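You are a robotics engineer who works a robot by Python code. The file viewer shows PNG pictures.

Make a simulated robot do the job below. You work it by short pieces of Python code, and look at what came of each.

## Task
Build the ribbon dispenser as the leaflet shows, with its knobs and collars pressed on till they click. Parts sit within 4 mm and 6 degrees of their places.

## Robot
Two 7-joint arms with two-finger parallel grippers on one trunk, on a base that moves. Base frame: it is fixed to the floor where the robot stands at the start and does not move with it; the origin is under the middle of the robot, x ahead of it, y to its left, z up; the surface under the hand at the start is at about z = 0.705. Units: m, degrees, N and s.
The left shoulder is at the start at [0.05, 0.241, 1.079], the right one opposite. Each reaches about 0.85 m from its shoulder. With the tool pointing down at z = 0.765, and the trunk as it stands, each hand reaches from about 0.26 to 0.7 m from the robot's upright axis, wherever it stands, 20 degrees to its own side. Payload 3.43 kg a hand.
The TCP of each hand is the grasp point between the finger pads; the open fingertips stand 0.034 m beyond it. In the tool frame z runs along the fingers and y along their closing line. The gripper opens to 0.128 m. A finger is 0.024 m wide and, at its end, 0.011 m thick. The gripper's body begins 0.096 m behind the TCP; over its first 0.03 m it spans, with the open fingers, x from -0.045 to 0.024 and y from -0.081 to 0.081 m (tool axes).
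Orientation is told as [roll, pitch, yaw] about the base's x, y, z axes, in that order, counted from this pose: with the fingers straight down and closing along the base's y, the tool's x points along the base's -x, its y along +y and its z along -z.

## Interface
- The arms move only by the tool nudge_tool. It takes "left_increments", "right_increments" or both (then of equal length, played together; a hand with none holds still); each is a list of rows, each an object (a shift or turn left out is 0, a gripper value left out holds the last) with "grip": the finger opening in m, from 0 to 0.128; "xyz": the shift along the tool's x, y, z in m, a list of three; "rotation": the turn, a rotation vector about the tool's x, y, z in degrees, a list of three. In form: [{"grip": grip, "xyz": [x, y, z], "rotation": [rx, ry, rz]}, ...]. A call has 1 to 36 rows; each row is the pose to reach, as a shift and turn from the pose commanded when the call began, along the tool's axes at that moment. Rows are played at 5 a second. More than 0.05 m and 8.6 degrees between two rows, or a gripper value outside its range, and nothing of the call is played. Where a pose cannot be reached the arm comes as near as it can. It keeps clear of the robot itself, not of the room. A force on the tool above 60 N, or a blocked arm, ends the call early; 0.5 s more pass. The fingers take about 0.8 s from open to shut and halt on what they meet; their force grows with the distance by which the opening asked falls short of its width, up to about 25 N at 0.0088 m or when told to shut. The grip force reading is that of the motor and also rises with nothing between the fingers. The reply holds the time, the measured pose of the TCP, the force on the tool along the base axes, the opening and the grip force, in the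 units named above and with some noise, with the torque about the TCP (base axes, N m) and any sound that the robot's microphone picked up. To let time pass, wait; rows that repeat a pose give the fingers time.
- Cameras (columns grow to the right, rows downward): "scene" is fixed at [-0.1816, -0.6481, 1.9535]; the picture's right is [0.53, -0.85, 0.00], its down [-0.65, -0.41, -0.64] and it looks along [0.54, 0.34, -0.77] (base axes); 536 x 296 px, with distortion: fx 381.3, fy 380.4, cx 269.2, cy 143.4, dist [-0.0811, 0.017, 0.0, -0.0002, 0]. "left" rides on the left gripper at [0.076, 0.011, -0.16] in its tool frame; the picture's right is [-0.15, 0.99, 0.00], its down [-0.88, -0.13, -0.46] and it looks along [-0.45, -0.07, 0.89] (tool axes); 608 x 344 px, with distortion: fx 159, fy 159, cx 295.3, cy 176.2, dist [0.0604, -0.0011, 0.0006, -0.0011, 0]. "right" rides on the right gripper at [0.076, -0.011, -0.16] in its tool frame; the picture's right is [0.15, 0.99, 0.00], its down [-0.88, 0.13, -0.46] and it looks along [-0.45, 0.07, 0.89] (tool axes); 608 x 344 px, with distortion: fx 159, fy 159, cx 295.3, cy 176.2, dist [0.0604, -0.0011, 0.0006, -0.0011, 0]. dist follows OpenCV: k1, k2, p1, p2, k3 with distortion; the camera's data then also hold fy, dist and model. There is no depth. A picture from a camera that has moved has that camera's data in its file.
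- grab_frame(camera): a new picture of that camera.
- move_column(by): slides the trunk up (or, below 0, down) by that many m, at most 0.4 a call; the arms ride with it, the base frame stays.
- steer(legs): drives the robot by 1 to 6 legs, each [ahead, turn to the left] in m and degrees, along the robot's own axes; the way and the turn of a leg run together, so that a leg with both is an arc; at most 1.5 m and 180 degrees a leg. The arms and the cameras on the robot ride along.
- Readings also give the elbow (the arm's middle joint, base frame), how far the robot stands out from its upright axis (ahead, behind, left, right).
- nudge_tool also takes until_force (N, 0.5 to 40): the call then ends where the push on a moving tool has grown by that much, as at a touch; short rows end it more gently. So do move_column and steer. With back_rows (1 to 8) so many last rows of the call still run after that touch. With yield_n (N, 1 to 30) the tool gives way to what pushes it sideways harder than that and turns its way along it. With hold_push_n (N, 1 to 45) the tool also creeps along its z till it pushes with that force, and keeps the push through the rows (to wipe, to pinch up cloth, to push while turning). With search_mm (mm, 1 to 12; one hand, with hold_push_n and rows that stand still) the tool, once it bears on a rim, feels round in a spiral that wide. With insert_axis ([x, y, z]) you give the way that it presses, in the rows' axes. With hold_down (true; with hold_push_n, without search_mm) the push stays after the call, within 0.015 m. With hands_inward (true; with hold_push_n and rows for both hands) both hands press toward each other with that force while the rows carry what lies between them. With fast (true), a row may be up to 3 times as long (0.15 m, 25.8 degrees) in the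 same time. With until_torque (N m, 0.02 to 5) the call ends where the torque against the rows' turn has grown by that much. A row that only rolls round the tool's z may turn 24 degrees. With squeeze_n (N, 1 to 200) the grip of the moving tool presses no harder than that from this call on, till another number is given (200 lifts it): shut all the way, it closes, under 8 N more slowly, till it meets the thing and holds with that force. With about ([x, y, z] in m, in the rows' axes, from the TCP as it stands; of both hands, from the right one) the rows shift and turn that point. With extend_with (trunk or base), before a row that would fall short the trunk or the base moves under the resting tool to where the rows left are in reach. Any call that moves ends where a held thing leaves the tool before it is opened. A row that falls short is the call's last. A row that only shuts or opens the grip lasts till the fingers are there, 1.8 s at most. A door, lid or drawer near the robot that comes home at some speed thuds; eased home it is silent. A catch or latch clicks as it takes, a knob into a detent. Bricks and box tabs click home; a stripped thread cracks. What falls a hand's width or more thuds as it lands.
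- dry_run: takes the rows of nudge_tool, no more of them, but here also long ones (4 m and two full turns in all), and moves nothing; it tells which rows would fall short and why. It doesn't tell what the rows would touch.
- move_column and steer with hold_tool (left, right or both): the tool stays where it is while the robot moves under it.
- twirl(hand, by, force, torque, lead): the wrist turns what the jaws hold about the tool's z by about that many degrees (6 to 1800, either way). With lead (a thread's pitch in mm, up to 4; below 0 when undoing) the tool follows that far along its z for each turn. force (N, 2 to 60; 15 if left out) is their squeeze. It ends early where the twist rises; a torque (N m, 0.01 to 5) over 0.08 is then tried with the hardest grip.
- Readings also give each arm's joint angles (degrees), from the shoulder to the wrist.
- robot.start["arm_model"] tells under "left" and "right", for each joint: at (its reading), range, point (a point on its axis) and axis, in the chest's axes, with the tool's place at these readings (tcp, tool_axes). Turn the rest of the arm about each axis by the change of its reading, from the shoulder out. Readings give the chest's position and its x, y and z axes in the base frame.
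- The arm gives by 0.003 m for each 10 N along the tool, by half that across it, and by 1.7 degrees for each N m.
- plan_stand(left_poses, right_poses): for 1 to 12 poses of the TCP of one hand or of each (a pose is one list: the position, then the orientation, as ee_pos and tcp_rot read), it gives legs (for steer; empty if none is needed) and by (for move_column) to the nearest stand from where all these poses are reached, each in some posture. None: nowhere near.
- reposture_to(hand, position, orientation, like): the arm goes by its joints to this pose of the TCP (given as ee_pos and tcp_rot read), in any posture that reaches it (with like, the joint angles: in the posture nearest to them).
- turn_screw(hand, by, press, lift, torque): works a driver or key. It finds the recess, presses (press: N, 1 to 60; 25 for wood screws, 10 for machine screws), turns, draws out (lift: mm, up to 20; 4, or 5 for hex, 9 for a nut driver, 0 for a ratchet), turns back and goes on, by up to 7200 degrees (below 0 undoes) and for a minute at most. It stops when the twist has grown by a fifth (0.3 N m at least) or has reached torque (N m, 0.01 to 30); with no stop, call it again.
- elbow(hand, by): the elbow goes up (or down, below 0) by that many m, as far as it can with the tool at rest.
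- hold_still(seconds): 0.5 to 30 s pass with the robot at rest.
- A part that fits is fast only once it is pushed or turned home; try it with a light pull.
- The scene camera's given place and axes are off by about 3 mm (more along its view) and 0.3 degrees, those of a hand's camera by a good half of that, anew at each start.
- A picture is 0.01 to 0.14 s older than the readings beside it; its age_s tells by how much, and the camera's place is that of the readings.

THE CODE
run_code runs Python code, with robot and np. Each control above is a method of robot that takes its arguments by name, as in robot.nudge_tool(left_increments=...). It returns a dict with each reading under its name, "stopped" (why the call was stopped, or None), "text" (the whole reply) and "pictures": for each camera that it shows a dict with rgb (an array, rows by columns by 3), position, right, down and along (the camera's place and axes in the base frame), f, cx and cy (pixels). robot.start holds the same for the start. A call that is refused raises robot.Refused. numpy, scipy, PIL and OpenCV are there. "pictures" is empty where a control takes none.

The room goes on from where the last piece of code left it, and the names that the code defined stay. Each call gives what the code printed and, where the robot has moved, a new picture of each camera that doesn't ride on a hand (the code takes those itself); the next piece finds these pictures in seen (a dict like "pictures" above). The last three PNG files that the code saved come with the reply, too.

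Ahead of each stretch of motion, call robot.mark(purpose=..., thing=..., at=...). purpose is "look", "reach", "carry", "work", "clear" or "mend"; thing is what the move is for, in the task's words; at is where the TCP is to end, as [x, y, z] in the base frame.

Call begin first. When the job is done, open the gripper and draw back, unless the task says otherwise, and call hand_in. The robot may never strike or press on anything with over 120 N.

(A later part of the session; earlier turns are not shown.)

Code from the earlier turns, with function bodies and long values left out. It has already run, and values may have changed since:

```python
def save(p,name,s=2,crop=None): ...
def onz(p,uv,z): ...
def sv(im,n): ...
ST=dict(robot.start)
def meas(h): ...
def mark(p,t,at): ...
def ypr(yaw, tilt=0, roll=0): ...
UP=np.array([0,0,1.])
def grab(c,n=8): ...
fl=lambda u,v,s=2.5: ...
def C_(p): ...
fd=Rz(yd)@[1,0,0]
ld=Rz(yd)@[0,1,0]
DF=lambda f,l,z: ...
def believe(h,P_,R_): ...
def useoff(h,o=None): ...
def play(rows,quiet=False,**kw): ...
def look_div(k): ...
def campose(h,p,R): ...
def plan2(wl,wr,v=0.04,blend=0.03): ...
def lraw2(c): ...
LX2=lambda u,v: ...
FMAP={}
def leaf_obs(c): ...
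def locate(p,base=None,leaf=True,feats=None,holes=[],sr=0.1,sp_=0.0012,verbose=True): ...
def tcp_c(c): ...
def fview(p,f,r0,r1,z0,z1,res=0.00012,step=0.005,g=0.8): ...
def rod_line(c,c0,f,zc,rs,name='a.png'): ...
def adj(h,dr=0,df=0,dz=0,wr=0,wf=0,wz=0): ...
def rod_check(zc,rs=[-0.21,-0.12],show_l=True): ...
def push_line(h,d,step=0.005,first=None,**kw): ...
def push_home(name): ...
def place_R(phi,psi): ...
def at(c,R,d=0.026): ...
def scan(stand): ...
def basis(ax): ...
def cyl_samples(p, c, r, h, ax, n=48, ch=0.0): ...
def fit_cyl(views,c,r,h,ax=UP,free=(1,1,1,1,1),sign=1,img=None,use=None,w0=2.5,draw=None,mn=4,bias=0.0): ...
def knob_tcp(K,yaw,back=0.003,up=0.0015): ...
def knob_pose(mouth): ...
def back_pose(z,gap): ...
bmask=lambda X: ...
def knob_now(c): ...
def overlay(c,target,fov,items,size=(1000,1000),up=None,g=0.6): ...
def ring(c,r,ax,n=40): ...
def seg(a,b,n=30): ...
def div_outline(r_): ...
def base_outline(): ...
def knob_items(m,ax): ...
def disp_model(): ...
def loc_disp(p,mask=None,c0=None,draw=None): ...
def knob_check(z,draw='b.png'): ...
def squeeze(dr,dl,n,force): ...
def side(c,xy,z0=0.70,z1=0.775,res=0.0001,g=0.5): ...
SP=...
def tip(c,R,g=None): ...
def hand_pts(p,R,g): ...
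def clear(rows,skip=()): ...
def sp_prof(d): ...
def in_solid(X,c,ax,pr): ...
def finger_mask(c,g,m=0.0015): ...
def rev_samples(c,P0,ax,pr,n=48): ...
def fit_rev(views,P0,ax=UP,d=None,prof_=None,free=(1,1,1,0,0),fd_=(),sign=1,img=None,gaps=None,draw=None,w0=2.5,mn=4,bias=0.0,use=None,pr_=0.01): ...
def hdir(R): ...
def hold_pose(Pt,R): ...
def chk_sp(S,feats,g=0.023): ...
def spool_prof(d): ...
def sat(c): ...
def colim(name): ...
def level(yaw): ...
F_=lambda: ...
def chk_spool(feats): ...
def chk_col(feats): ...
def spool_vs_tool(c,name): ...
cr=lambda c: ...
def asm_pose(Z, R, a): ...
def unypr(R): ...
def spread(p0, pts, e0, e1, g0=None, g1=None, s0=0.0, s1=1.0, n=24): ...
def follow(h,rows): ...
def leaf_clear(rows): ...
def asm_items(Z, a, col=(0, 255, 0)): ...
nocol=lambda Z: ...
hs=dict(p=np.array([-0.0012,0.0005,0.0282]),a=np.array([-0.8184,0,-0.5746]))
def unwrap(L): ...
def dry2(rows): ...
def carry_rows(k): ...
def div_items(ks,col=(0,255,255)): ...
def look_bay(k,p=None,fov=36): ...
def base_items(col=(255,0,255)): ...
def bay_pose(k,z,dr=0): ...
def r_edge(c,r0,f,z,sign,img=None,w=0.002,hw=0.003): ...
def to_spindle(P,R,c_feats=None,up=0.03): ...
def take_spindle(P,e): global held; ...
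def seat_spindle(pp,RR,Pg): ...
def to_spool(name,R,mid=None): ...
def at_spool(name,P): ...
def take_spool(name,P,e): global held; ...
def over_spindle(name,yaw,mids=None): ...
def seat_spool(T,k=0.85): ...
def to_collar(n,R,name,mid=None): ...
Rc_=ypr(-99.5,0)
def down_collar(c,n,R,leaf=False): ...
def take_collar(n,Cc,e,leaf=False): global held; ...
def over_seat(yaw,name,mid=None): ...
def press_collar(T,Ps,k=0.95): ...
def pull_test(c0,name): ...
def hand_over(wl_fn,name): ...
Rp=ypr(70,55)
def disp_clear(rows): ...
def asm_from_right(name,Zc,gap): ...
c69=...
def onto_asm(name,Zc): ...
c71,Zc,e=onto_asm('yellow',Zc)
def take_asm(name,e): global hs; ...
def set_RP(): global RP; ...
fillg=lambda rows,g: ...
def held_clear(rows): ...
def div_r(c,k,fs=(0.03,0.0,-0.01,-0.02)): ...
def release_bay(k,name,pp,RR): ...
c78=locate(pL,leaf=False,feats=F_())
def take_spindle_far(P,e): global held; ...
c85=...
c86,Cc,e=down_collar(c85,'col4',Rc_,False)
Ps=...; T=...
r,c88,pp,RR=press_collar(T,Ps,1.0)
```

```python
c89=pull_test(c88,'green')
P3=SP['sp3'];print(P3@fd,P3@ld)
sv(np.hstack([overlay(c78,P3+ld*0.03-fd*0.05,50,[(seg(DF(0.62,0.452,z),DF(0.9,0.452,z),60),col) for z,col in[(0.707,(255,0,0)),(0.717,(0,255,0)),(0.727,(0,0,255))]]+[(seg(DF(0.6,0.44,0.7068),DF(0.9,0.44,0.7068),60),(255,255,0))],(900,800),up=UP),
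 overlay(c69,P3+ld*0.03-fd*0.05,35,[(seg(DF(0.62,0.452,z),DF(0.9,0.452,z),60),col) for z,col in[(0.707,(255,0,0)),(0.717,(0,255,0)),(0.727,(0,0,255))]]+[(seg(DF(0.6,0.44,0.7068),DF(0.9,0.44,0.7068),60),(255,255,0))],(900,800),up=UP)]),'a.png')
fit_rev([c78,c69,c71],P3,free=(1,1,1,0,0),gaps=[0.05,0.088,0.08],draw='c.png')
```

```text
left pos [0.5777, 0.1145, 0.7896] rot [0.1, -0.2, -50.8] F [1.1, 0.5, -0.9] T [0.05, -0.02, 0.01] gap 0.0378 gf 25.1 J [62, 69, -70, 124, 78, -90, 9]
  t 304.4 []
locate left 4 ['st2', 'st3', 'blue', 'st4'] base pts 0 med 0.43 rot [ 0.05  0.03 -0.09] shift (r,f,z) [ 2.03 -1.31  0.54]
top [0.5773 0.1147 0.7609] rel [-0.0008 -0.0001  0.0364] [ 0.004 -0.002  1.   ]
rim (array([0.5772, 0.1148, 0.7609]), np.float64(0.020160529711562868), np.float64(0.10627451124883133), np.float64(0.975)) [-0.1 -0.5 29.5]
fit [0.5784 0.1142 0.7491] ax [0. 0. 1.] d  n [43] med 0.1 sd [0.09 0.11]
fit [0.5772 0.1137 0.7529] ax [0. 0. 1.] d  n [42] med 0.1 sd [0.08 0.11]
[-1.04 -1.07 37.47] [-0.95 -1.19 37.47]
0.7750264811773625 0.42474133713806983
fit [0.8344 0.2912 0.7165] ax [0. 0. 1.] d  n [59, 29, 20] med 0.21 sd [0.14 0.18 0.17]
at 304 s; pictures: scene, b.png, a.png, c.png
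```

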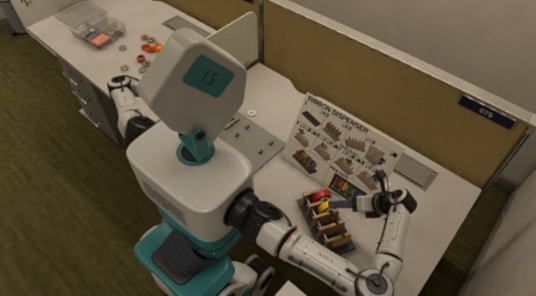

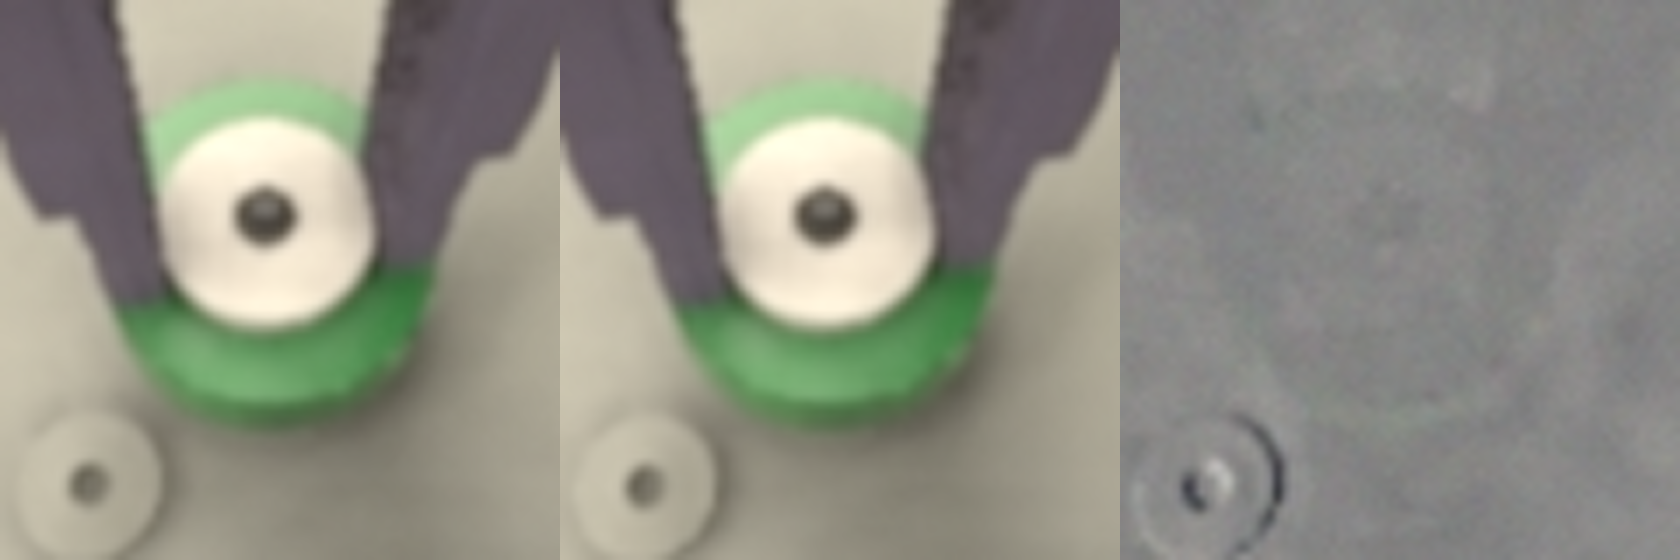

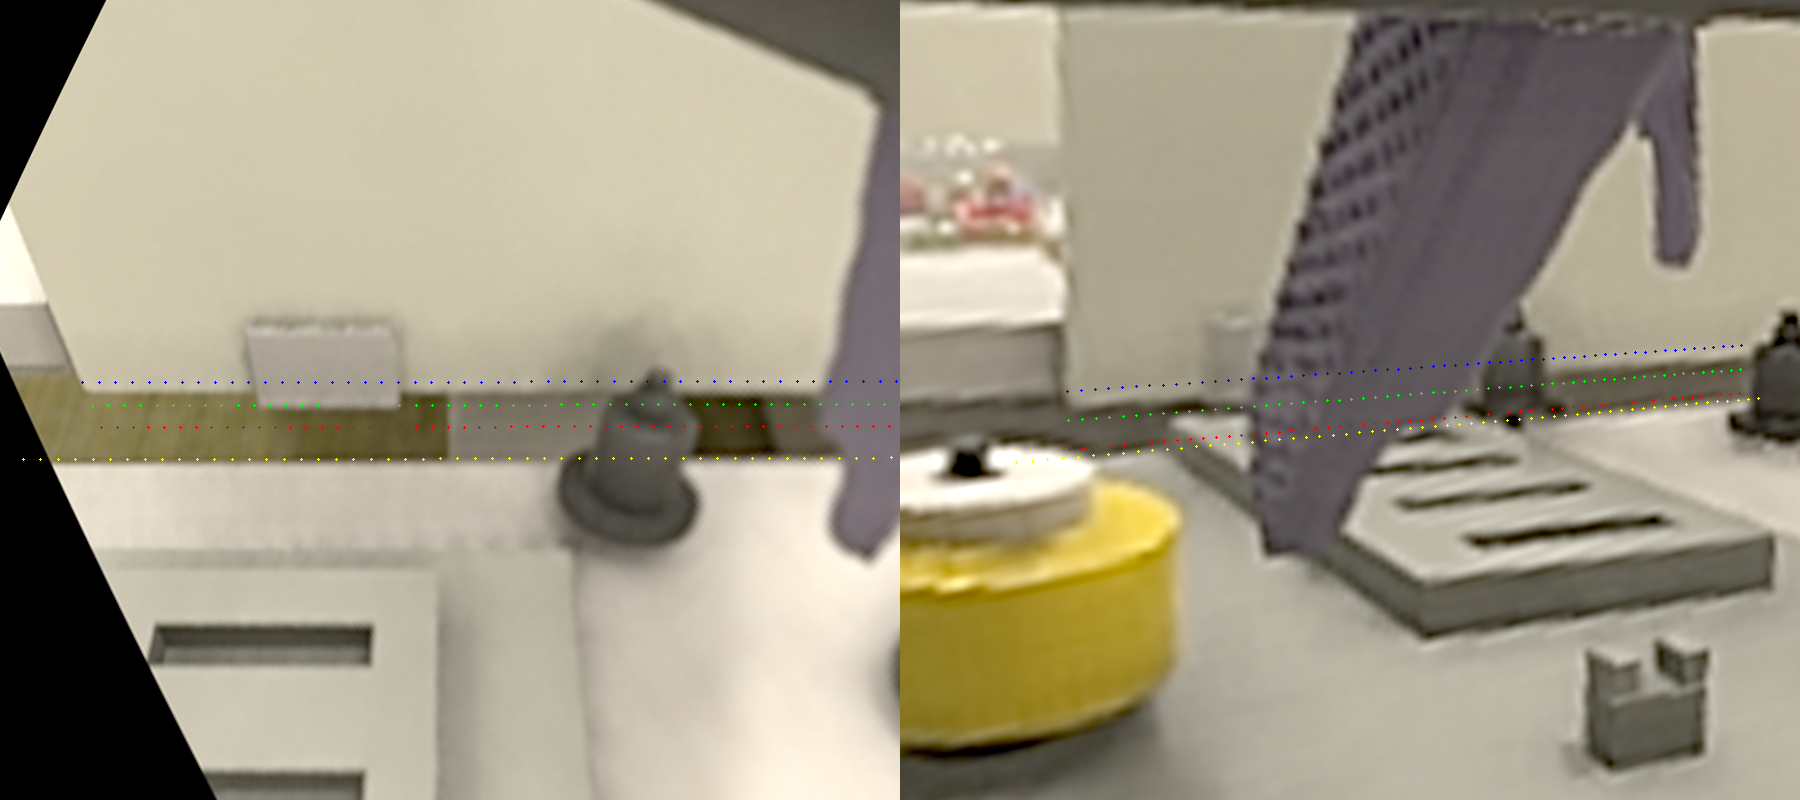

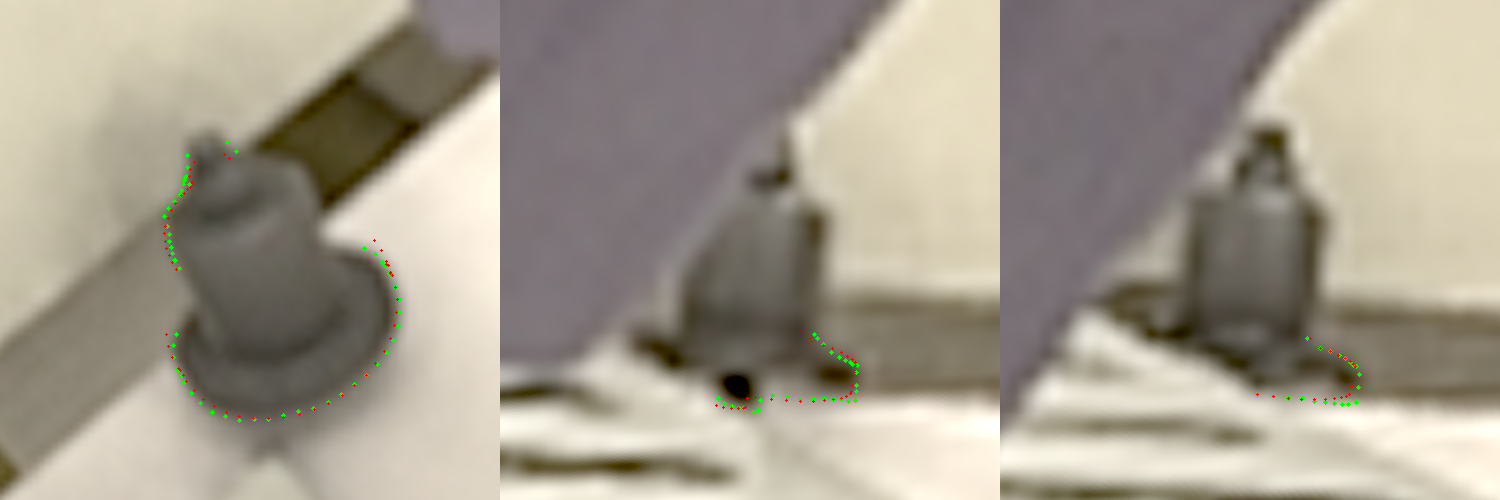

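```python
SP['sp3']=P3=np.array([0.8344,0.2912,0.7163])
R3=ypr(80.5,22);hv=tip(np.r_[P3[:2],0.772]-ld*0.022,R3,0.05)
Z0=np.array([0.578,0.115,0.7370]);pg,_=asm_pose(Z0,Rp,UP);pre=pg-Rp[:,2]*0.045
rows=hand_over(lambda pp,RR:[(pp+UP*0.05,RR,0.054),([0.70,0.17,0.84],ypr(20,10),0.05),(hv[0]-ld*0.035-fd*0.02+UP*0.02,R3,0.05),hv],'green')
ok=dry2(rows);dc=disp_clear(rows['right']);print(dc);print(follow('right',rows['right'])[-1],follow('left',rows['left'])[::4])
```

```text
left pos [0.5795, 0.1161, 0.7873] rot [0.1, -0.2, -50.6] F [-0.1, 0.2, 0.8] T [-0.01, 0.0, -0.02] gap 0.0538 gf 0.1 J [61, 70, -70, 123, 78, -89, 8]
  t 305.7 []
29 {'sp3': 21, 'stp': 41, 'st': 52, 'screen': 38} {'blue': 53, 'stp': 45, 'st': 22, 'z': 49} 101 232
hands apart 173
every row is in reach
24
[  57    5  -92   99 -146   39 -152    0  461 -422  920] [[  63   70  -69  123   80  -91    8    0  407  363 1038]
 [  66   70  -66  120   82  -94   20    0  409  363 1047]
 [  67   69  -65  114   79  -93   36    0  414  361 1045]
 [  67   66  -65  108   75  -92   53    0  424  354 1042]
 [  68   62  -65  101   70  -94   70    0  442  341 1036]
 [  69   55  -66   91   63  -97   86    0  469  316 1029]
 [  72   47  -68   76   56 -100  100    0  499  283 1026]
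 [  74   39  -69   53   52  -94   98    0  523  246 1025]]
at 306 s; pictures: scene
```

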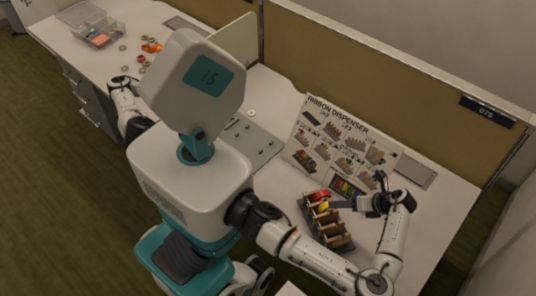

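```python
if ok and dc>12:
    mark('reach','green spool',pre);r=play(rows);print(ST['right_elbow'],ST['left_elbow'])
    c90,Zc,e=asm_from_right('green',Z0,0.088)
    pL=grab('left');save(pL['rgb'][::-1,::-1].copy(),'l.png',2.5);c91=locate(pL,leaf=False,feats=F_())
```

```text
left pos [0.826, 0.2554, 0.8045] rot [-0.1, -21.8, 80.1] F [0.4, 0.0, 0.1] T [0.04, -0.02, 0.01] gap 0.0497 gf 0.1 J [73, 40, -68, 55, 51, -95, 98]
right pos [0.5563, 0.0592, 0.7798] rot [0.1, -55.0, 70.0] F [-0.6, -0.9, 0.4] T [0.01, -0.01, 0.03] gap 0.0877 gf 0.1 J [58, 5, -92, 100, -145, 40, -151]
  t 312.0 []
[0.4611, -0.4242, 0.9192] [0.5211, 0.2467, 1.0211]
locate right 1 ['col3'] base pts 0 med 0.2 rot [-0.02  0.02 -0.01] shift (r,f,z) [-0.32 -0.48  0.46]
fit [0.5792 0.1162 0.7487] ax [0. 0. 1.] d  n [51] med 0.1 sd [0.17 0.44 0.18]
in tool [ 0.5 -1.5 74.8]
locate left 2 ['st3', 'st4'] base pts 0 med 0.17 rot [0.01 0.05 0.02] shift (r,f,z) [ 1.4  -2.42  0.88]
at 312 s; pictures: scene, b.png, l.png
```

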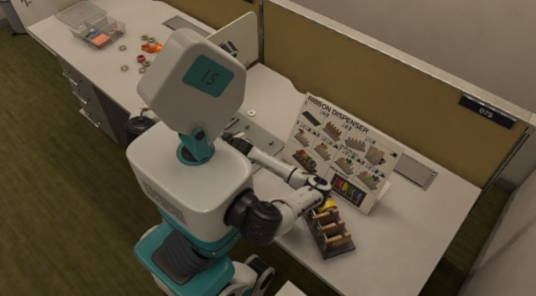

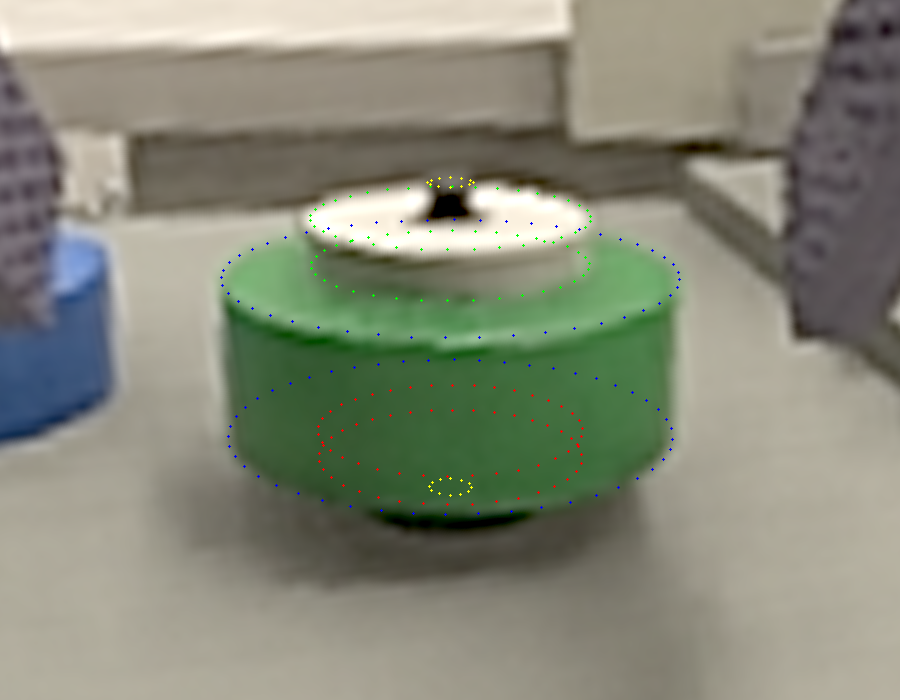

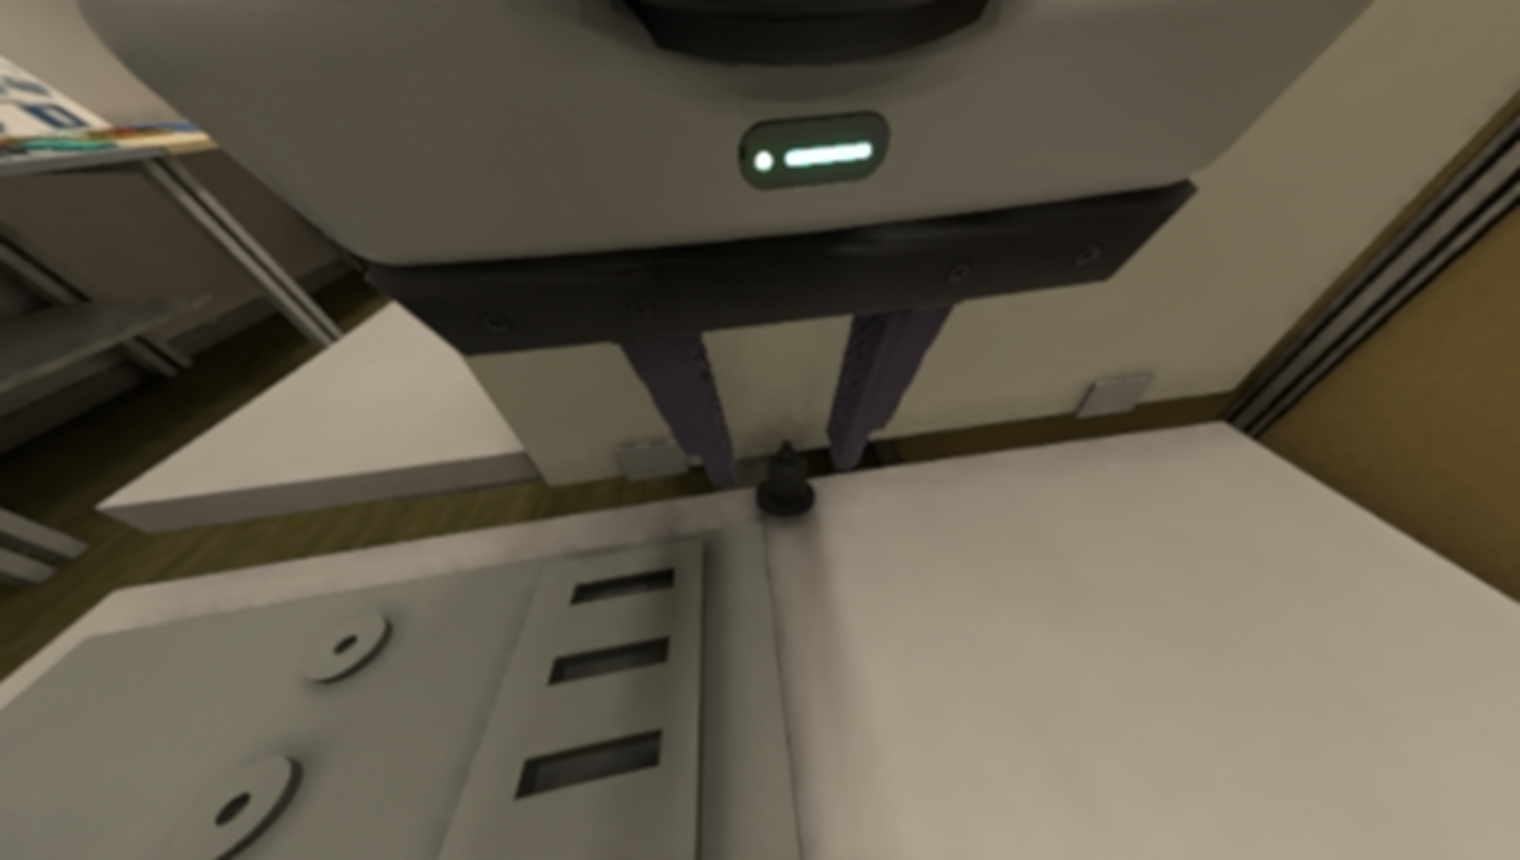

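```python
c92,Zc,e=onto_asm('green',Zc)
```

```text
right pos [0.5726, 0.0945, 0.7505] rot [-0.3, -55.4, 70.3] F [0.2, 0.4, -0.2] T [0.03, -0.01, 0.0] gap 0.0798 gf 0.0 J [56, -2, -93, 88, -146, 34, -153]
  t 313.5 []
[0.4605, -0.38, 0.9094] want [-0.4  0.  27.6]
locate right 0 [] base pts 0 med 0.0 rot [0. 0. 0.] shift (r,f,z) [0. 0. 0.]
fit [0.5789 0.1162 0.7482] ax [0. 0. 1.] d  n [32] med 0.1 sd [0.18 0.41 0.12]
in tool [-0.4  1.  27. ]
at 313 s; pictures: scene, b.png
```

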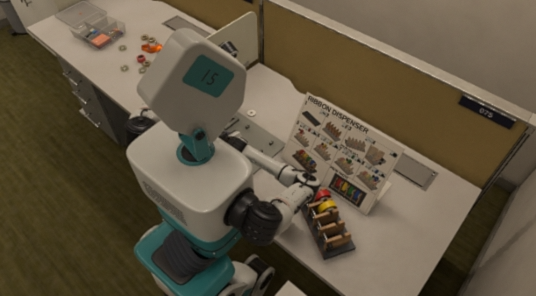

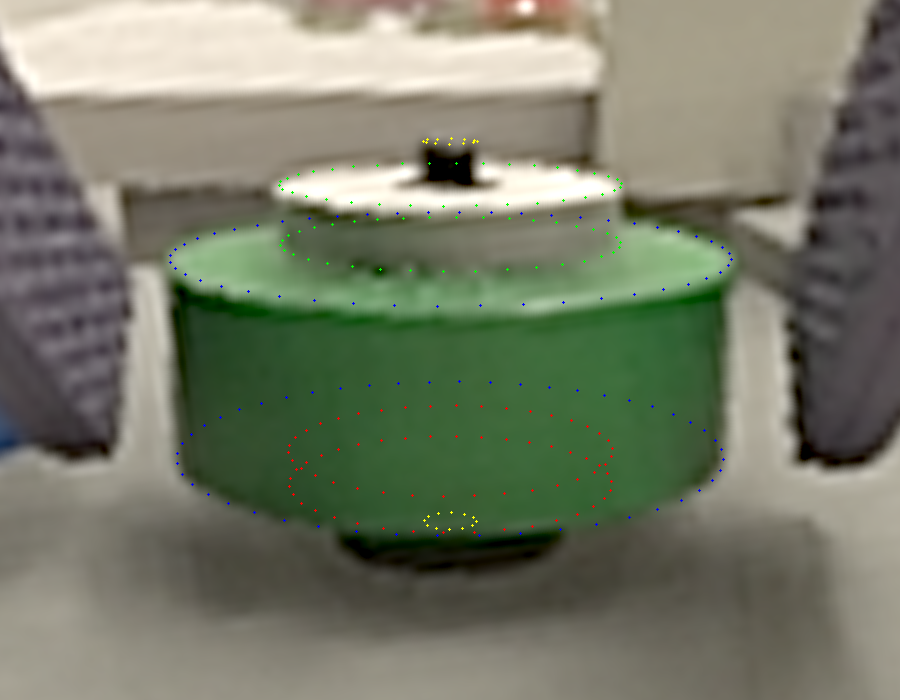

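```python
r,c93=take_asm('green',np.array([-0.001,0.001,0.0283]))
hs['p']=hs['p']-hs['a']*0.001
set_RP();useoff('right')
rows=carry_rows(2);rr=fillg(rows['right'],0.065);print(len(rr),leaf_clear(rr),held_clear(rr));fo=follow('right',rr);print(fo[::3]);ok=dry2(rows)
```

```text
right pos [0.5712, 0.0954, 0.7506] rot [-0.4, -55.2, 70.3] F [0.6, -0.5, -0.5] T [0.01, -0.03, -0.01] gap 0.0632 gf 24.6 J [56, -2, -93, 87, -145, 35, -153]
  t 314.8 []
fit [0.5791 0.1167 0.7487] ax [0. 0. 1.] d  n [17] med 0.1 sd [0.53 0.67 0.21]
in tool [ 0.   0.8 27.2] [-0.8216 -0.0039 -0.5701]
31 109 28
[[  57   -2  -93   88 -145   35 -153    0  462 -384  919]
 [  59    2  -87   96 -139   43 -147    0  470 -405  932]
 [  57   12  -78  108 -131   50 -133    0  454 -461  924]
 [  55   22  -69  116 -121   57 -118    0  433 -513  925]
 [  52   33  -60  120 -109   61 -104    0  403 -562  932]
 [  50   43  -53  120  -96   64  -92    0  369 -605  947]
 [  49   52  -47  117  -83   67  -80    0  335 -638  968]
 [  45   65  -43  118  -72   68  -67    0  281 -671  999]
 [  40   79  -41  117  -61   69  -58    0  225 -691 1044]
 [  37   92  -42  113  -50   70  -50    0  181 -694 1094]
 [  33   95  -47  109  -47   69  -49    0  170 -693 1108]]
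every row is in reach
at 315 s; pictures: scene, a.png
```

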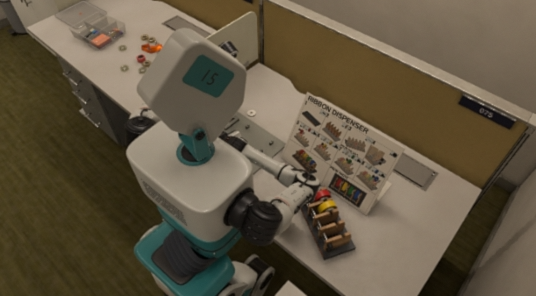

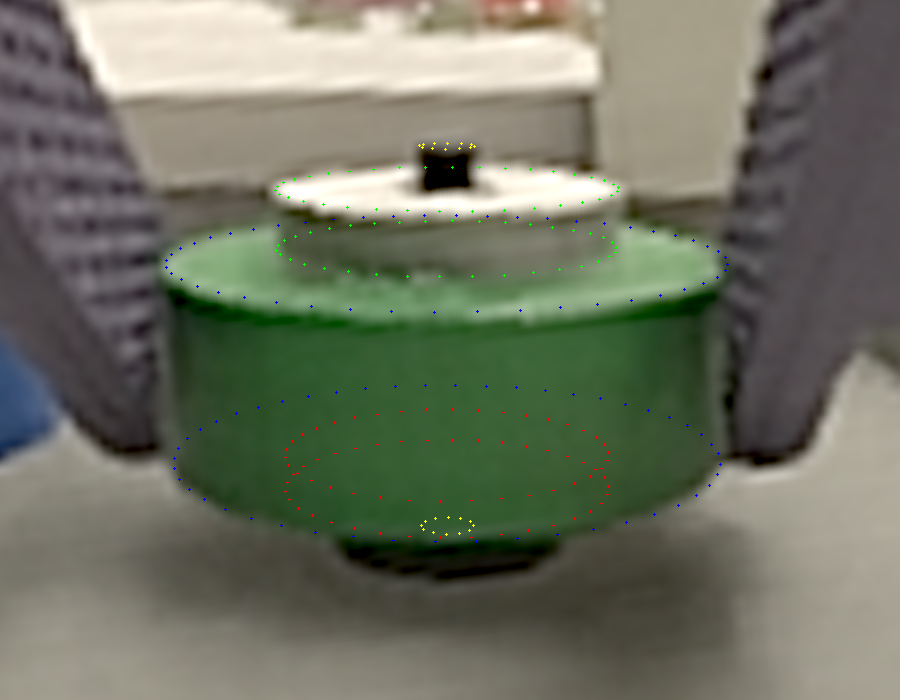

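```python
if ok and 0.06<r['right_finger_gap']<0.068:
    mark('carry','green spool',bay_pose(2,0.0535)[0]);r=play(rows);print(ST['right_elbow'])
    c94,pp,RR,Z,a=look_bay(2);div_r(c94,3)
```

```text
right pos [0.4792, -0.5091, 0.8563] rot [-29.6, 31.1, -144.5] F [-0.4, 0.2, -0.7] T [-0.02, 0.0, -0.02] gap 0.0632 gf 24.4 J [31, 95, -45, 109, -47, 69, -49]
  t 321.5 []
[0.1693, -0.6916, 1.1076]
locate right 84 [] base pts 0 med 0.26 rot [0.02 0.01 0.08] shift (r,f,z) [-0.63 -2.27 -1.02]
Z [ 20.1   9.8 112. ] a [1.    0.003 0.   ]
div 3 L [-0.3 -0.1  0.2  0.3] R [-0.3 -0.1  0.2 -0. ]
at 321 s; pictures: scene, b.png
```

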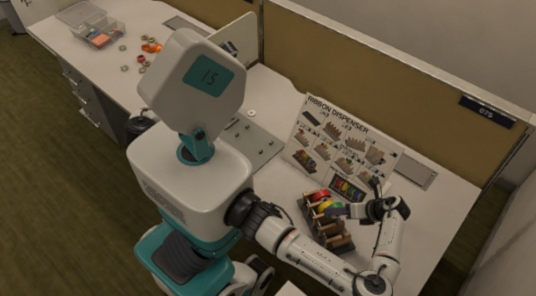

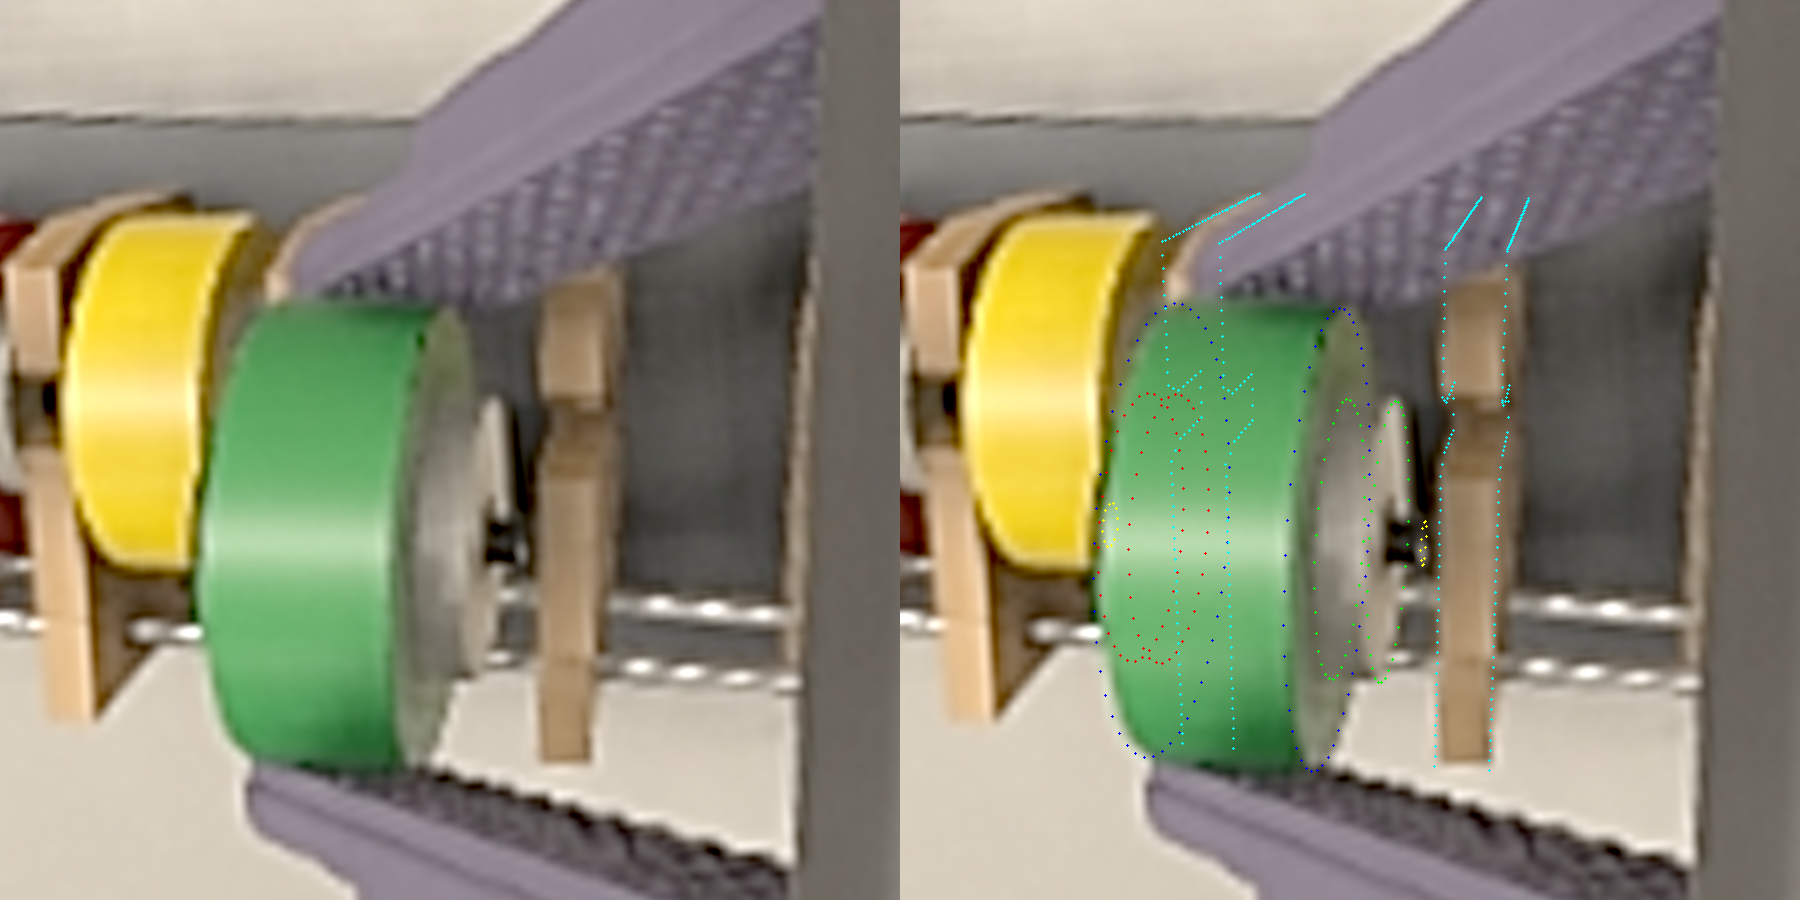

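```python
believe('right',pp,RR)
r=play({'right':[(*bay_pose(2,z,0.0011),None) for z in (0.107,0.099,0.094)]},until_force=4)
c95,pp,RR,Z,a=look_bay(2,fov=30);div_r(c95,3)
```

```text
right pos [0.4799, -0.5134, 0.8381] rot [-29.5, 31.1, -145.0] F [-0.6, -0.5, -1.4] T [0.01, 0.01, -0.02] gap 0.0632 gf 25.1 J [30, 94, -46, 108, -47, 67, -50]
  t 322.7 []
locate right 71 [] base pts 0 med 0.29 rot [-0.02  0.    0.03] shift (r,f,z) [-0.63 -2.1  -0.89]
Z [22.5 13.  94.1] a [ 1.    -0.006  0.   ]
div 3 L [0.1 1.3 0.3 0.5] R [-0.2 -0.3  0.1  0.3]
at 323 s; pictures: scene, b.png
```

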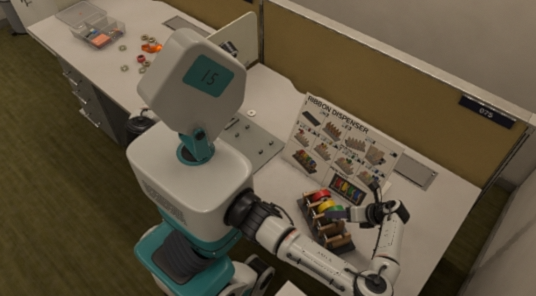

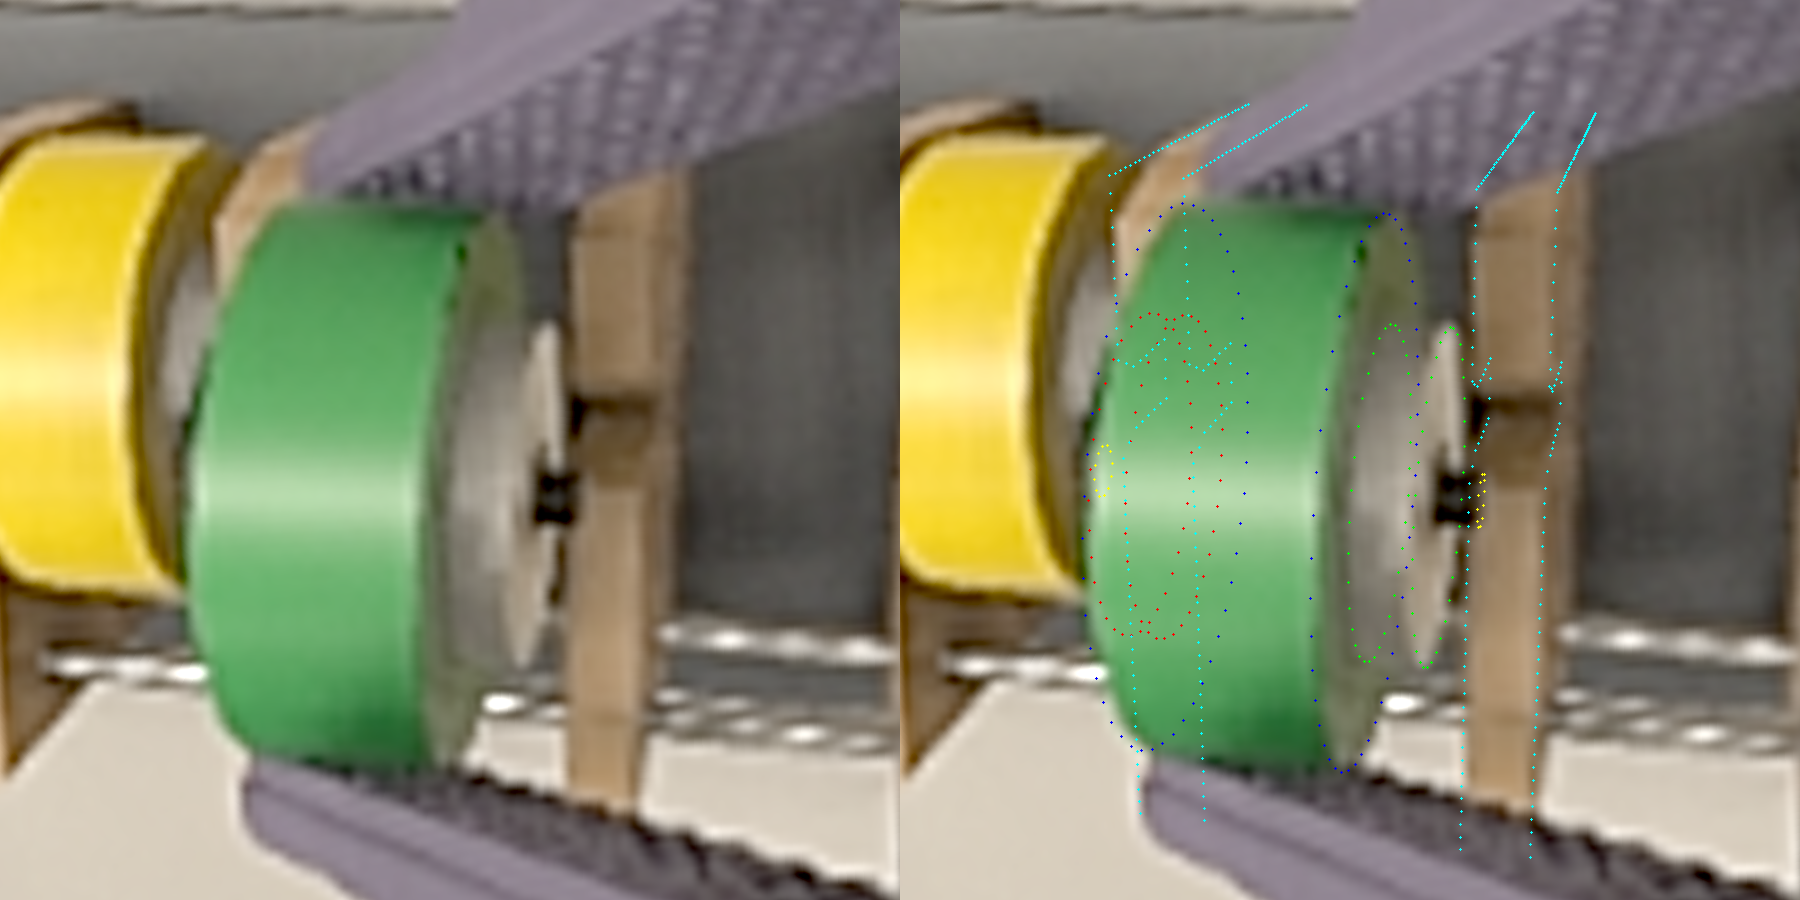

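```python
believe('right',pp,RR)
r=play({'right':[(*bay_pose(2,z,0.0013),None) for z in (0.092,0.088,0.084,0.079,0.073,0.067,0.062,0.057,0.0535)]},until_force=3)
c96,pp,RR,Z,a=look_bay(2,fov=34)
```

```text
right pos [0.4807, -0.5147, 0.8281] rot [-29.5, 31.1, -144.3] F [-0.7, 0.0, 1.2] T [-0.01, 0.01, -0.01] gap 0.0632 gf 25.1 J [29, 93, -47, 107, -48, 67, -52]
  t 324.2 ["stopped in row 5 (right hand): the force on the tool changed by as much as was asked; the commanded pose now lies on the row's line, as far along as the tool got"]
locate right 65 [] base pts 0 med 0.35 rot [ 0.    0.   -0.01] shift (r,f,z) [-2.06 -3.43  0.4 ]
Z [22.9 13.  83.9] a [1.     0.0027 0.0009]
at 324 s; pictures: scene, b.png
```

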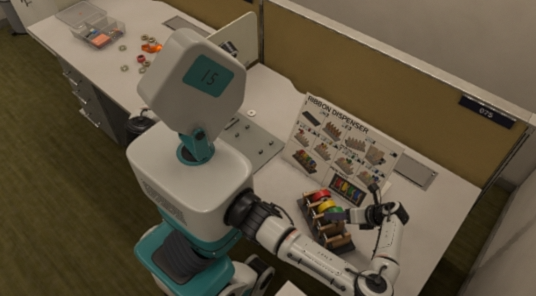

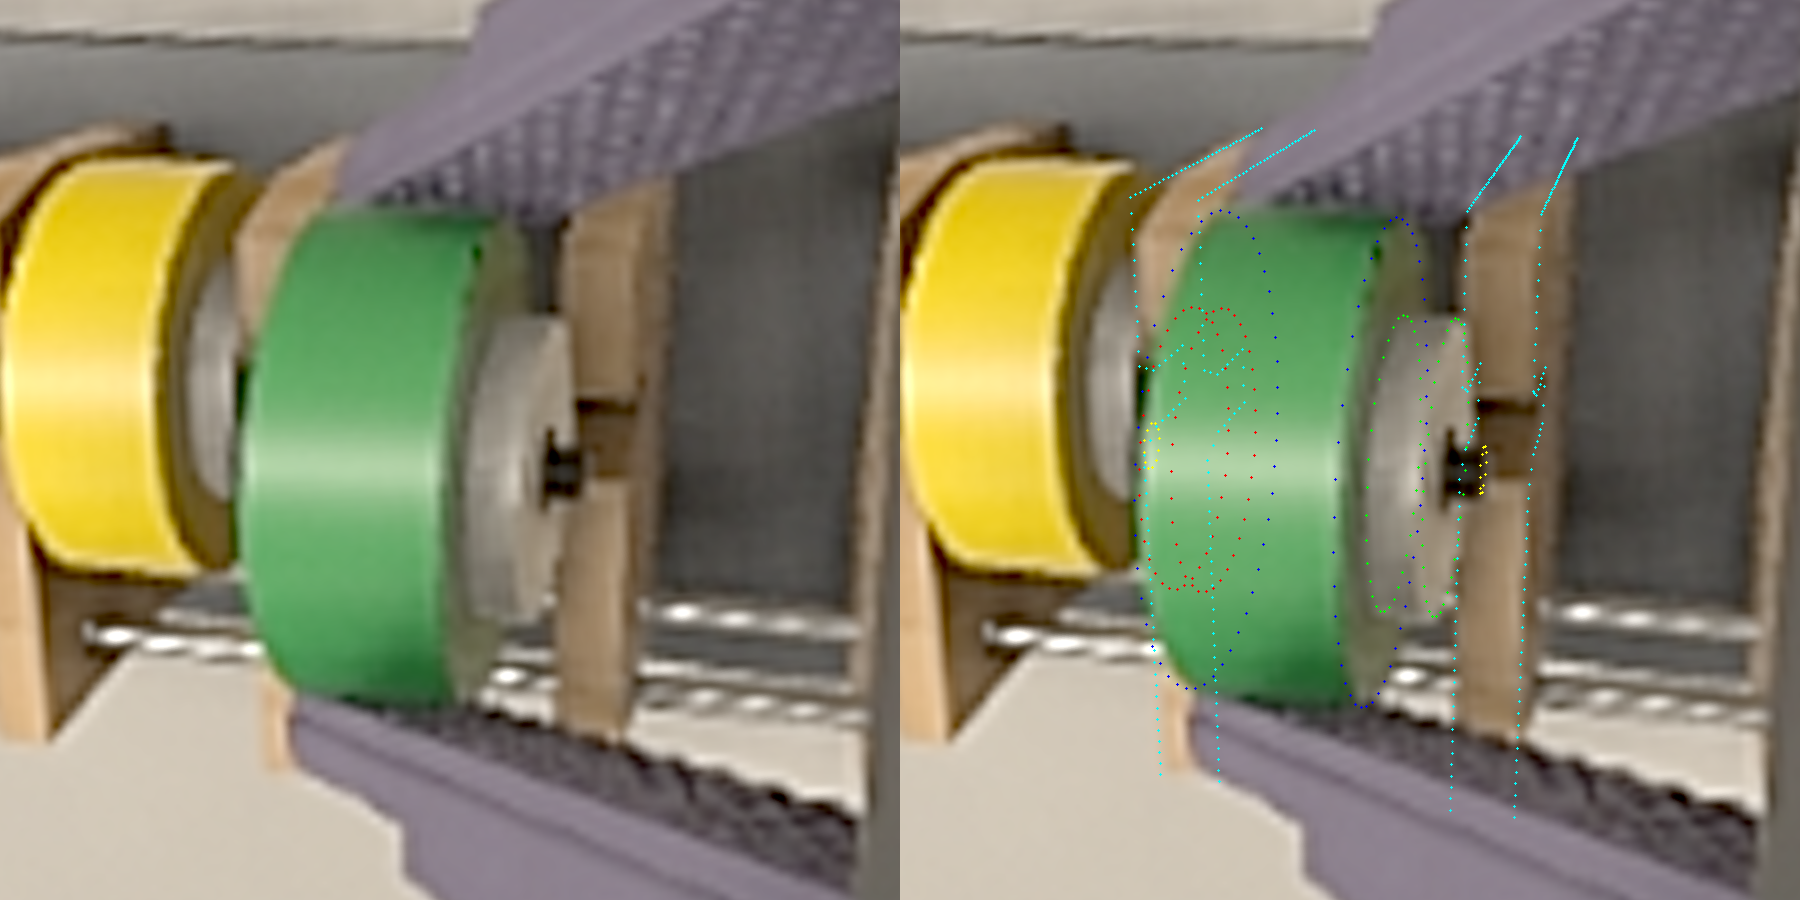

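```python
believe('right',pp,RR)
r=play({'right':[(*bay_pose(2,z,0.0001),None) for z in (0.087,0.084,0.079,0.073,0.068,0.063,0.058,0.0535)]},until_force=3.5)
c97,pp,RR,Z,a=look_bay(2,fov=34)
```

```text
right pos [0.4806, -0.5125, 0.7971] rot [-30.0, 31.1, -144.8] F [-1.5, 0.6, -0.5] T [0.02, -0.01, -0.01] gap 0.0632 gf 24.9 J [27, 90, -48, 105, -50, 65, -54]
  t 326.2 []
locate right 45 [] base pts 0 med 0.38 rot [ 0.04  0.02 -0.  ] shift (r,f,z) [-0.41 -3.02 -1.56]
Z [21.2 13.4 52.1] a [ 1.      0.0024 -0.0036]
at 326 s; pictures: scene, b.png
```

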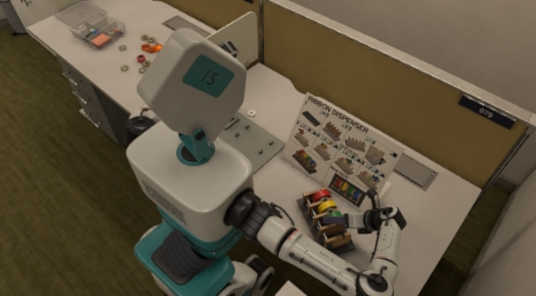

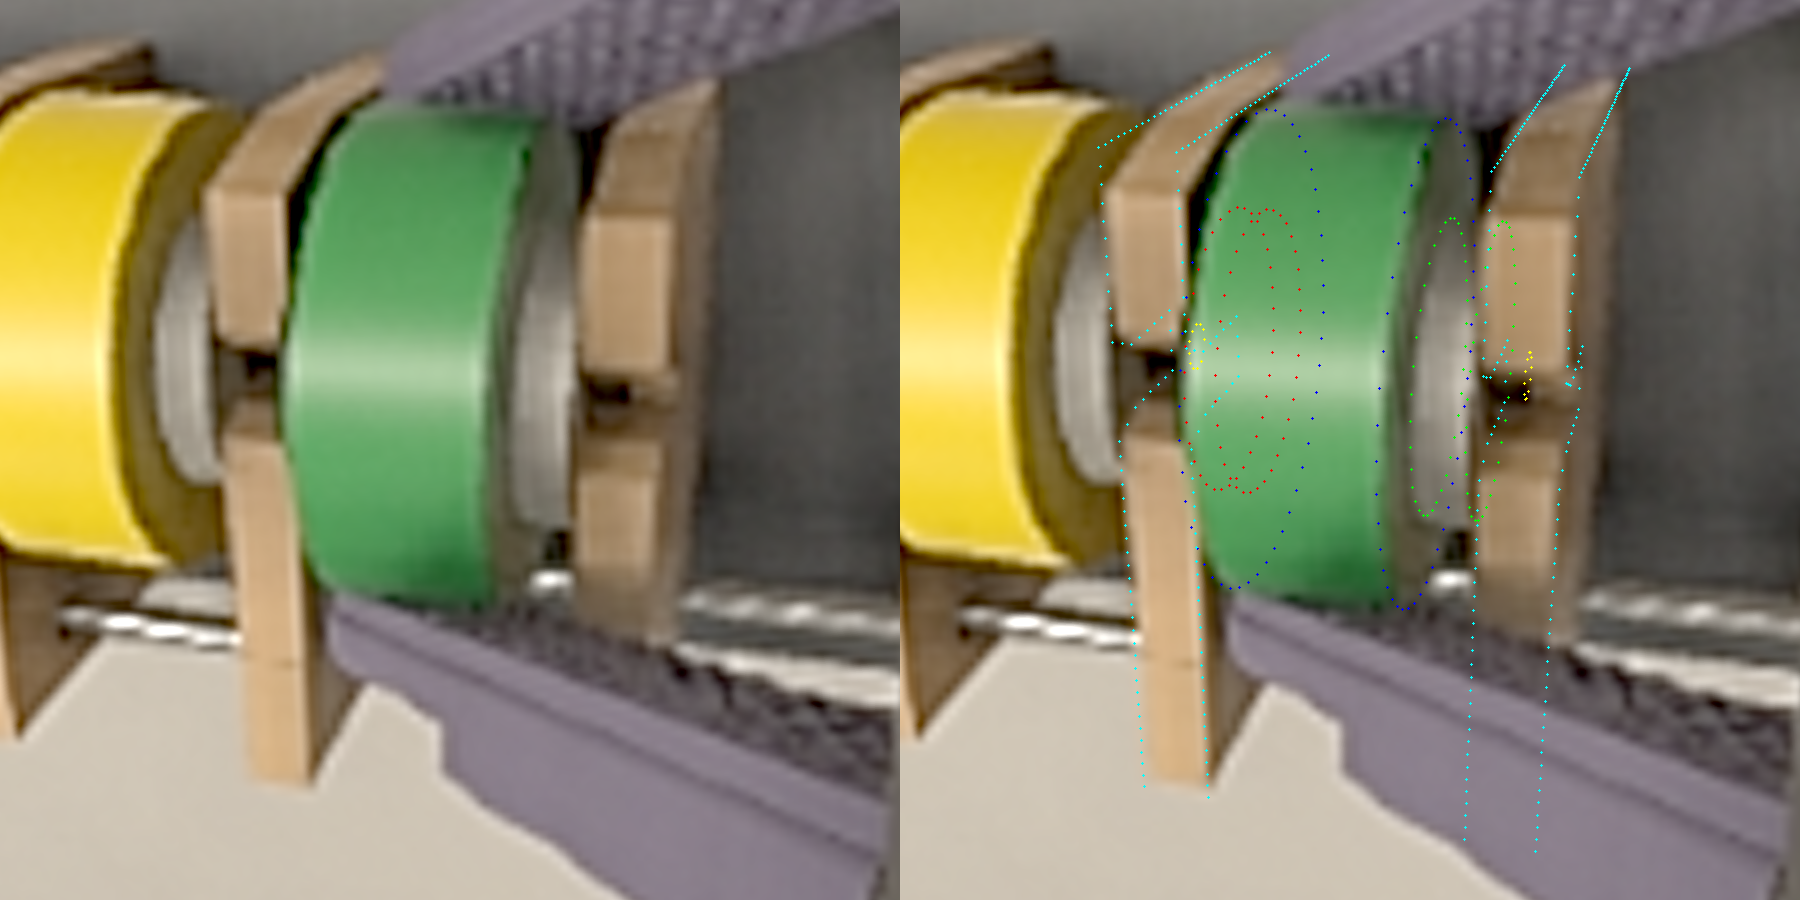

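```python
c98=release_bay(2,'green',pp,RR)
for k in (2,3,4): div_r(c98,k)
pL=grab('left');c99=locate(pL,leaf=False,feats=F_());print(tcp_c(c99)[0],meas('left')[0])
good=lambda c,X,N:(X[:,2]<0.7185)&(N@ld<0.3)|(X[:,2]>0.742)
P3b,_,_=fit_rev([c99],P3,free=(1,1,0,0,0),gaps=[0.05],w0=3,use=good,draw='a.png')
fit_rev([c99,c78],P3b,free=(1,1,1,0,0),gaps=[0.05,0.05],use=good)
```

```text
right pos [0.4808, -0.5126, 0.7969] rot [-30.0, 31.1, -144.8] F [0.9, 0.0, -0.4] T [0.0, -0.01, 0.01] gap 0.0719 gf 0.0 J [27, 90, -48, 105, -50, 65, -54]
  t 327.0 []
right pos [0.4758, -0.5535, 0.8671] rot [-29.9, 31.2, -144.8] F [0.6, 0.1, -0.3] T [-0.02, -0.01, 0.01] gap 0.0719 gf 0.1 J [31, 97, -44, 102, -43, 75, -55]
  t 328.5 []
locate right 80 [] base pts 0 med 0.21 rot [0.06 0.   0.02] shift (r,f,z) [-0.19 -2.48  1.18]
div 2 L [0.2 0.5 0.1 0.5] R [ 0.  -0.5  0.2  0.7]
div 3 L [ 0.2 -0.1 -0.   0.2] R [ 0.1 -0.   0.  -0.2]
div 4 L [0.3 0.  0.  0.2] R [0.6 0.3 0.6 0.7]
locate left 2 ['st3', 'st4'] base pts 0 med 0.15 rot [0.   0.05 0.02] shift (r,f,z) [ 1.39 -2.53  0.74]
[0.8232 0.2571 0.8038] [0.8257 0.2555 0.8044]
fit [0.8323 0.2915 0.7163] ax [0. 0. 1.] d  n [39] med 0.29 sd [0.14 0.18]
fit [0.8329 0.2873 0.7226] ax [0. 0. 1.] d  n [54, 47] med 0.36 sd [0.18 0.44 0.61]
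at 329 s; pictures: scene, b.png, a.png
```

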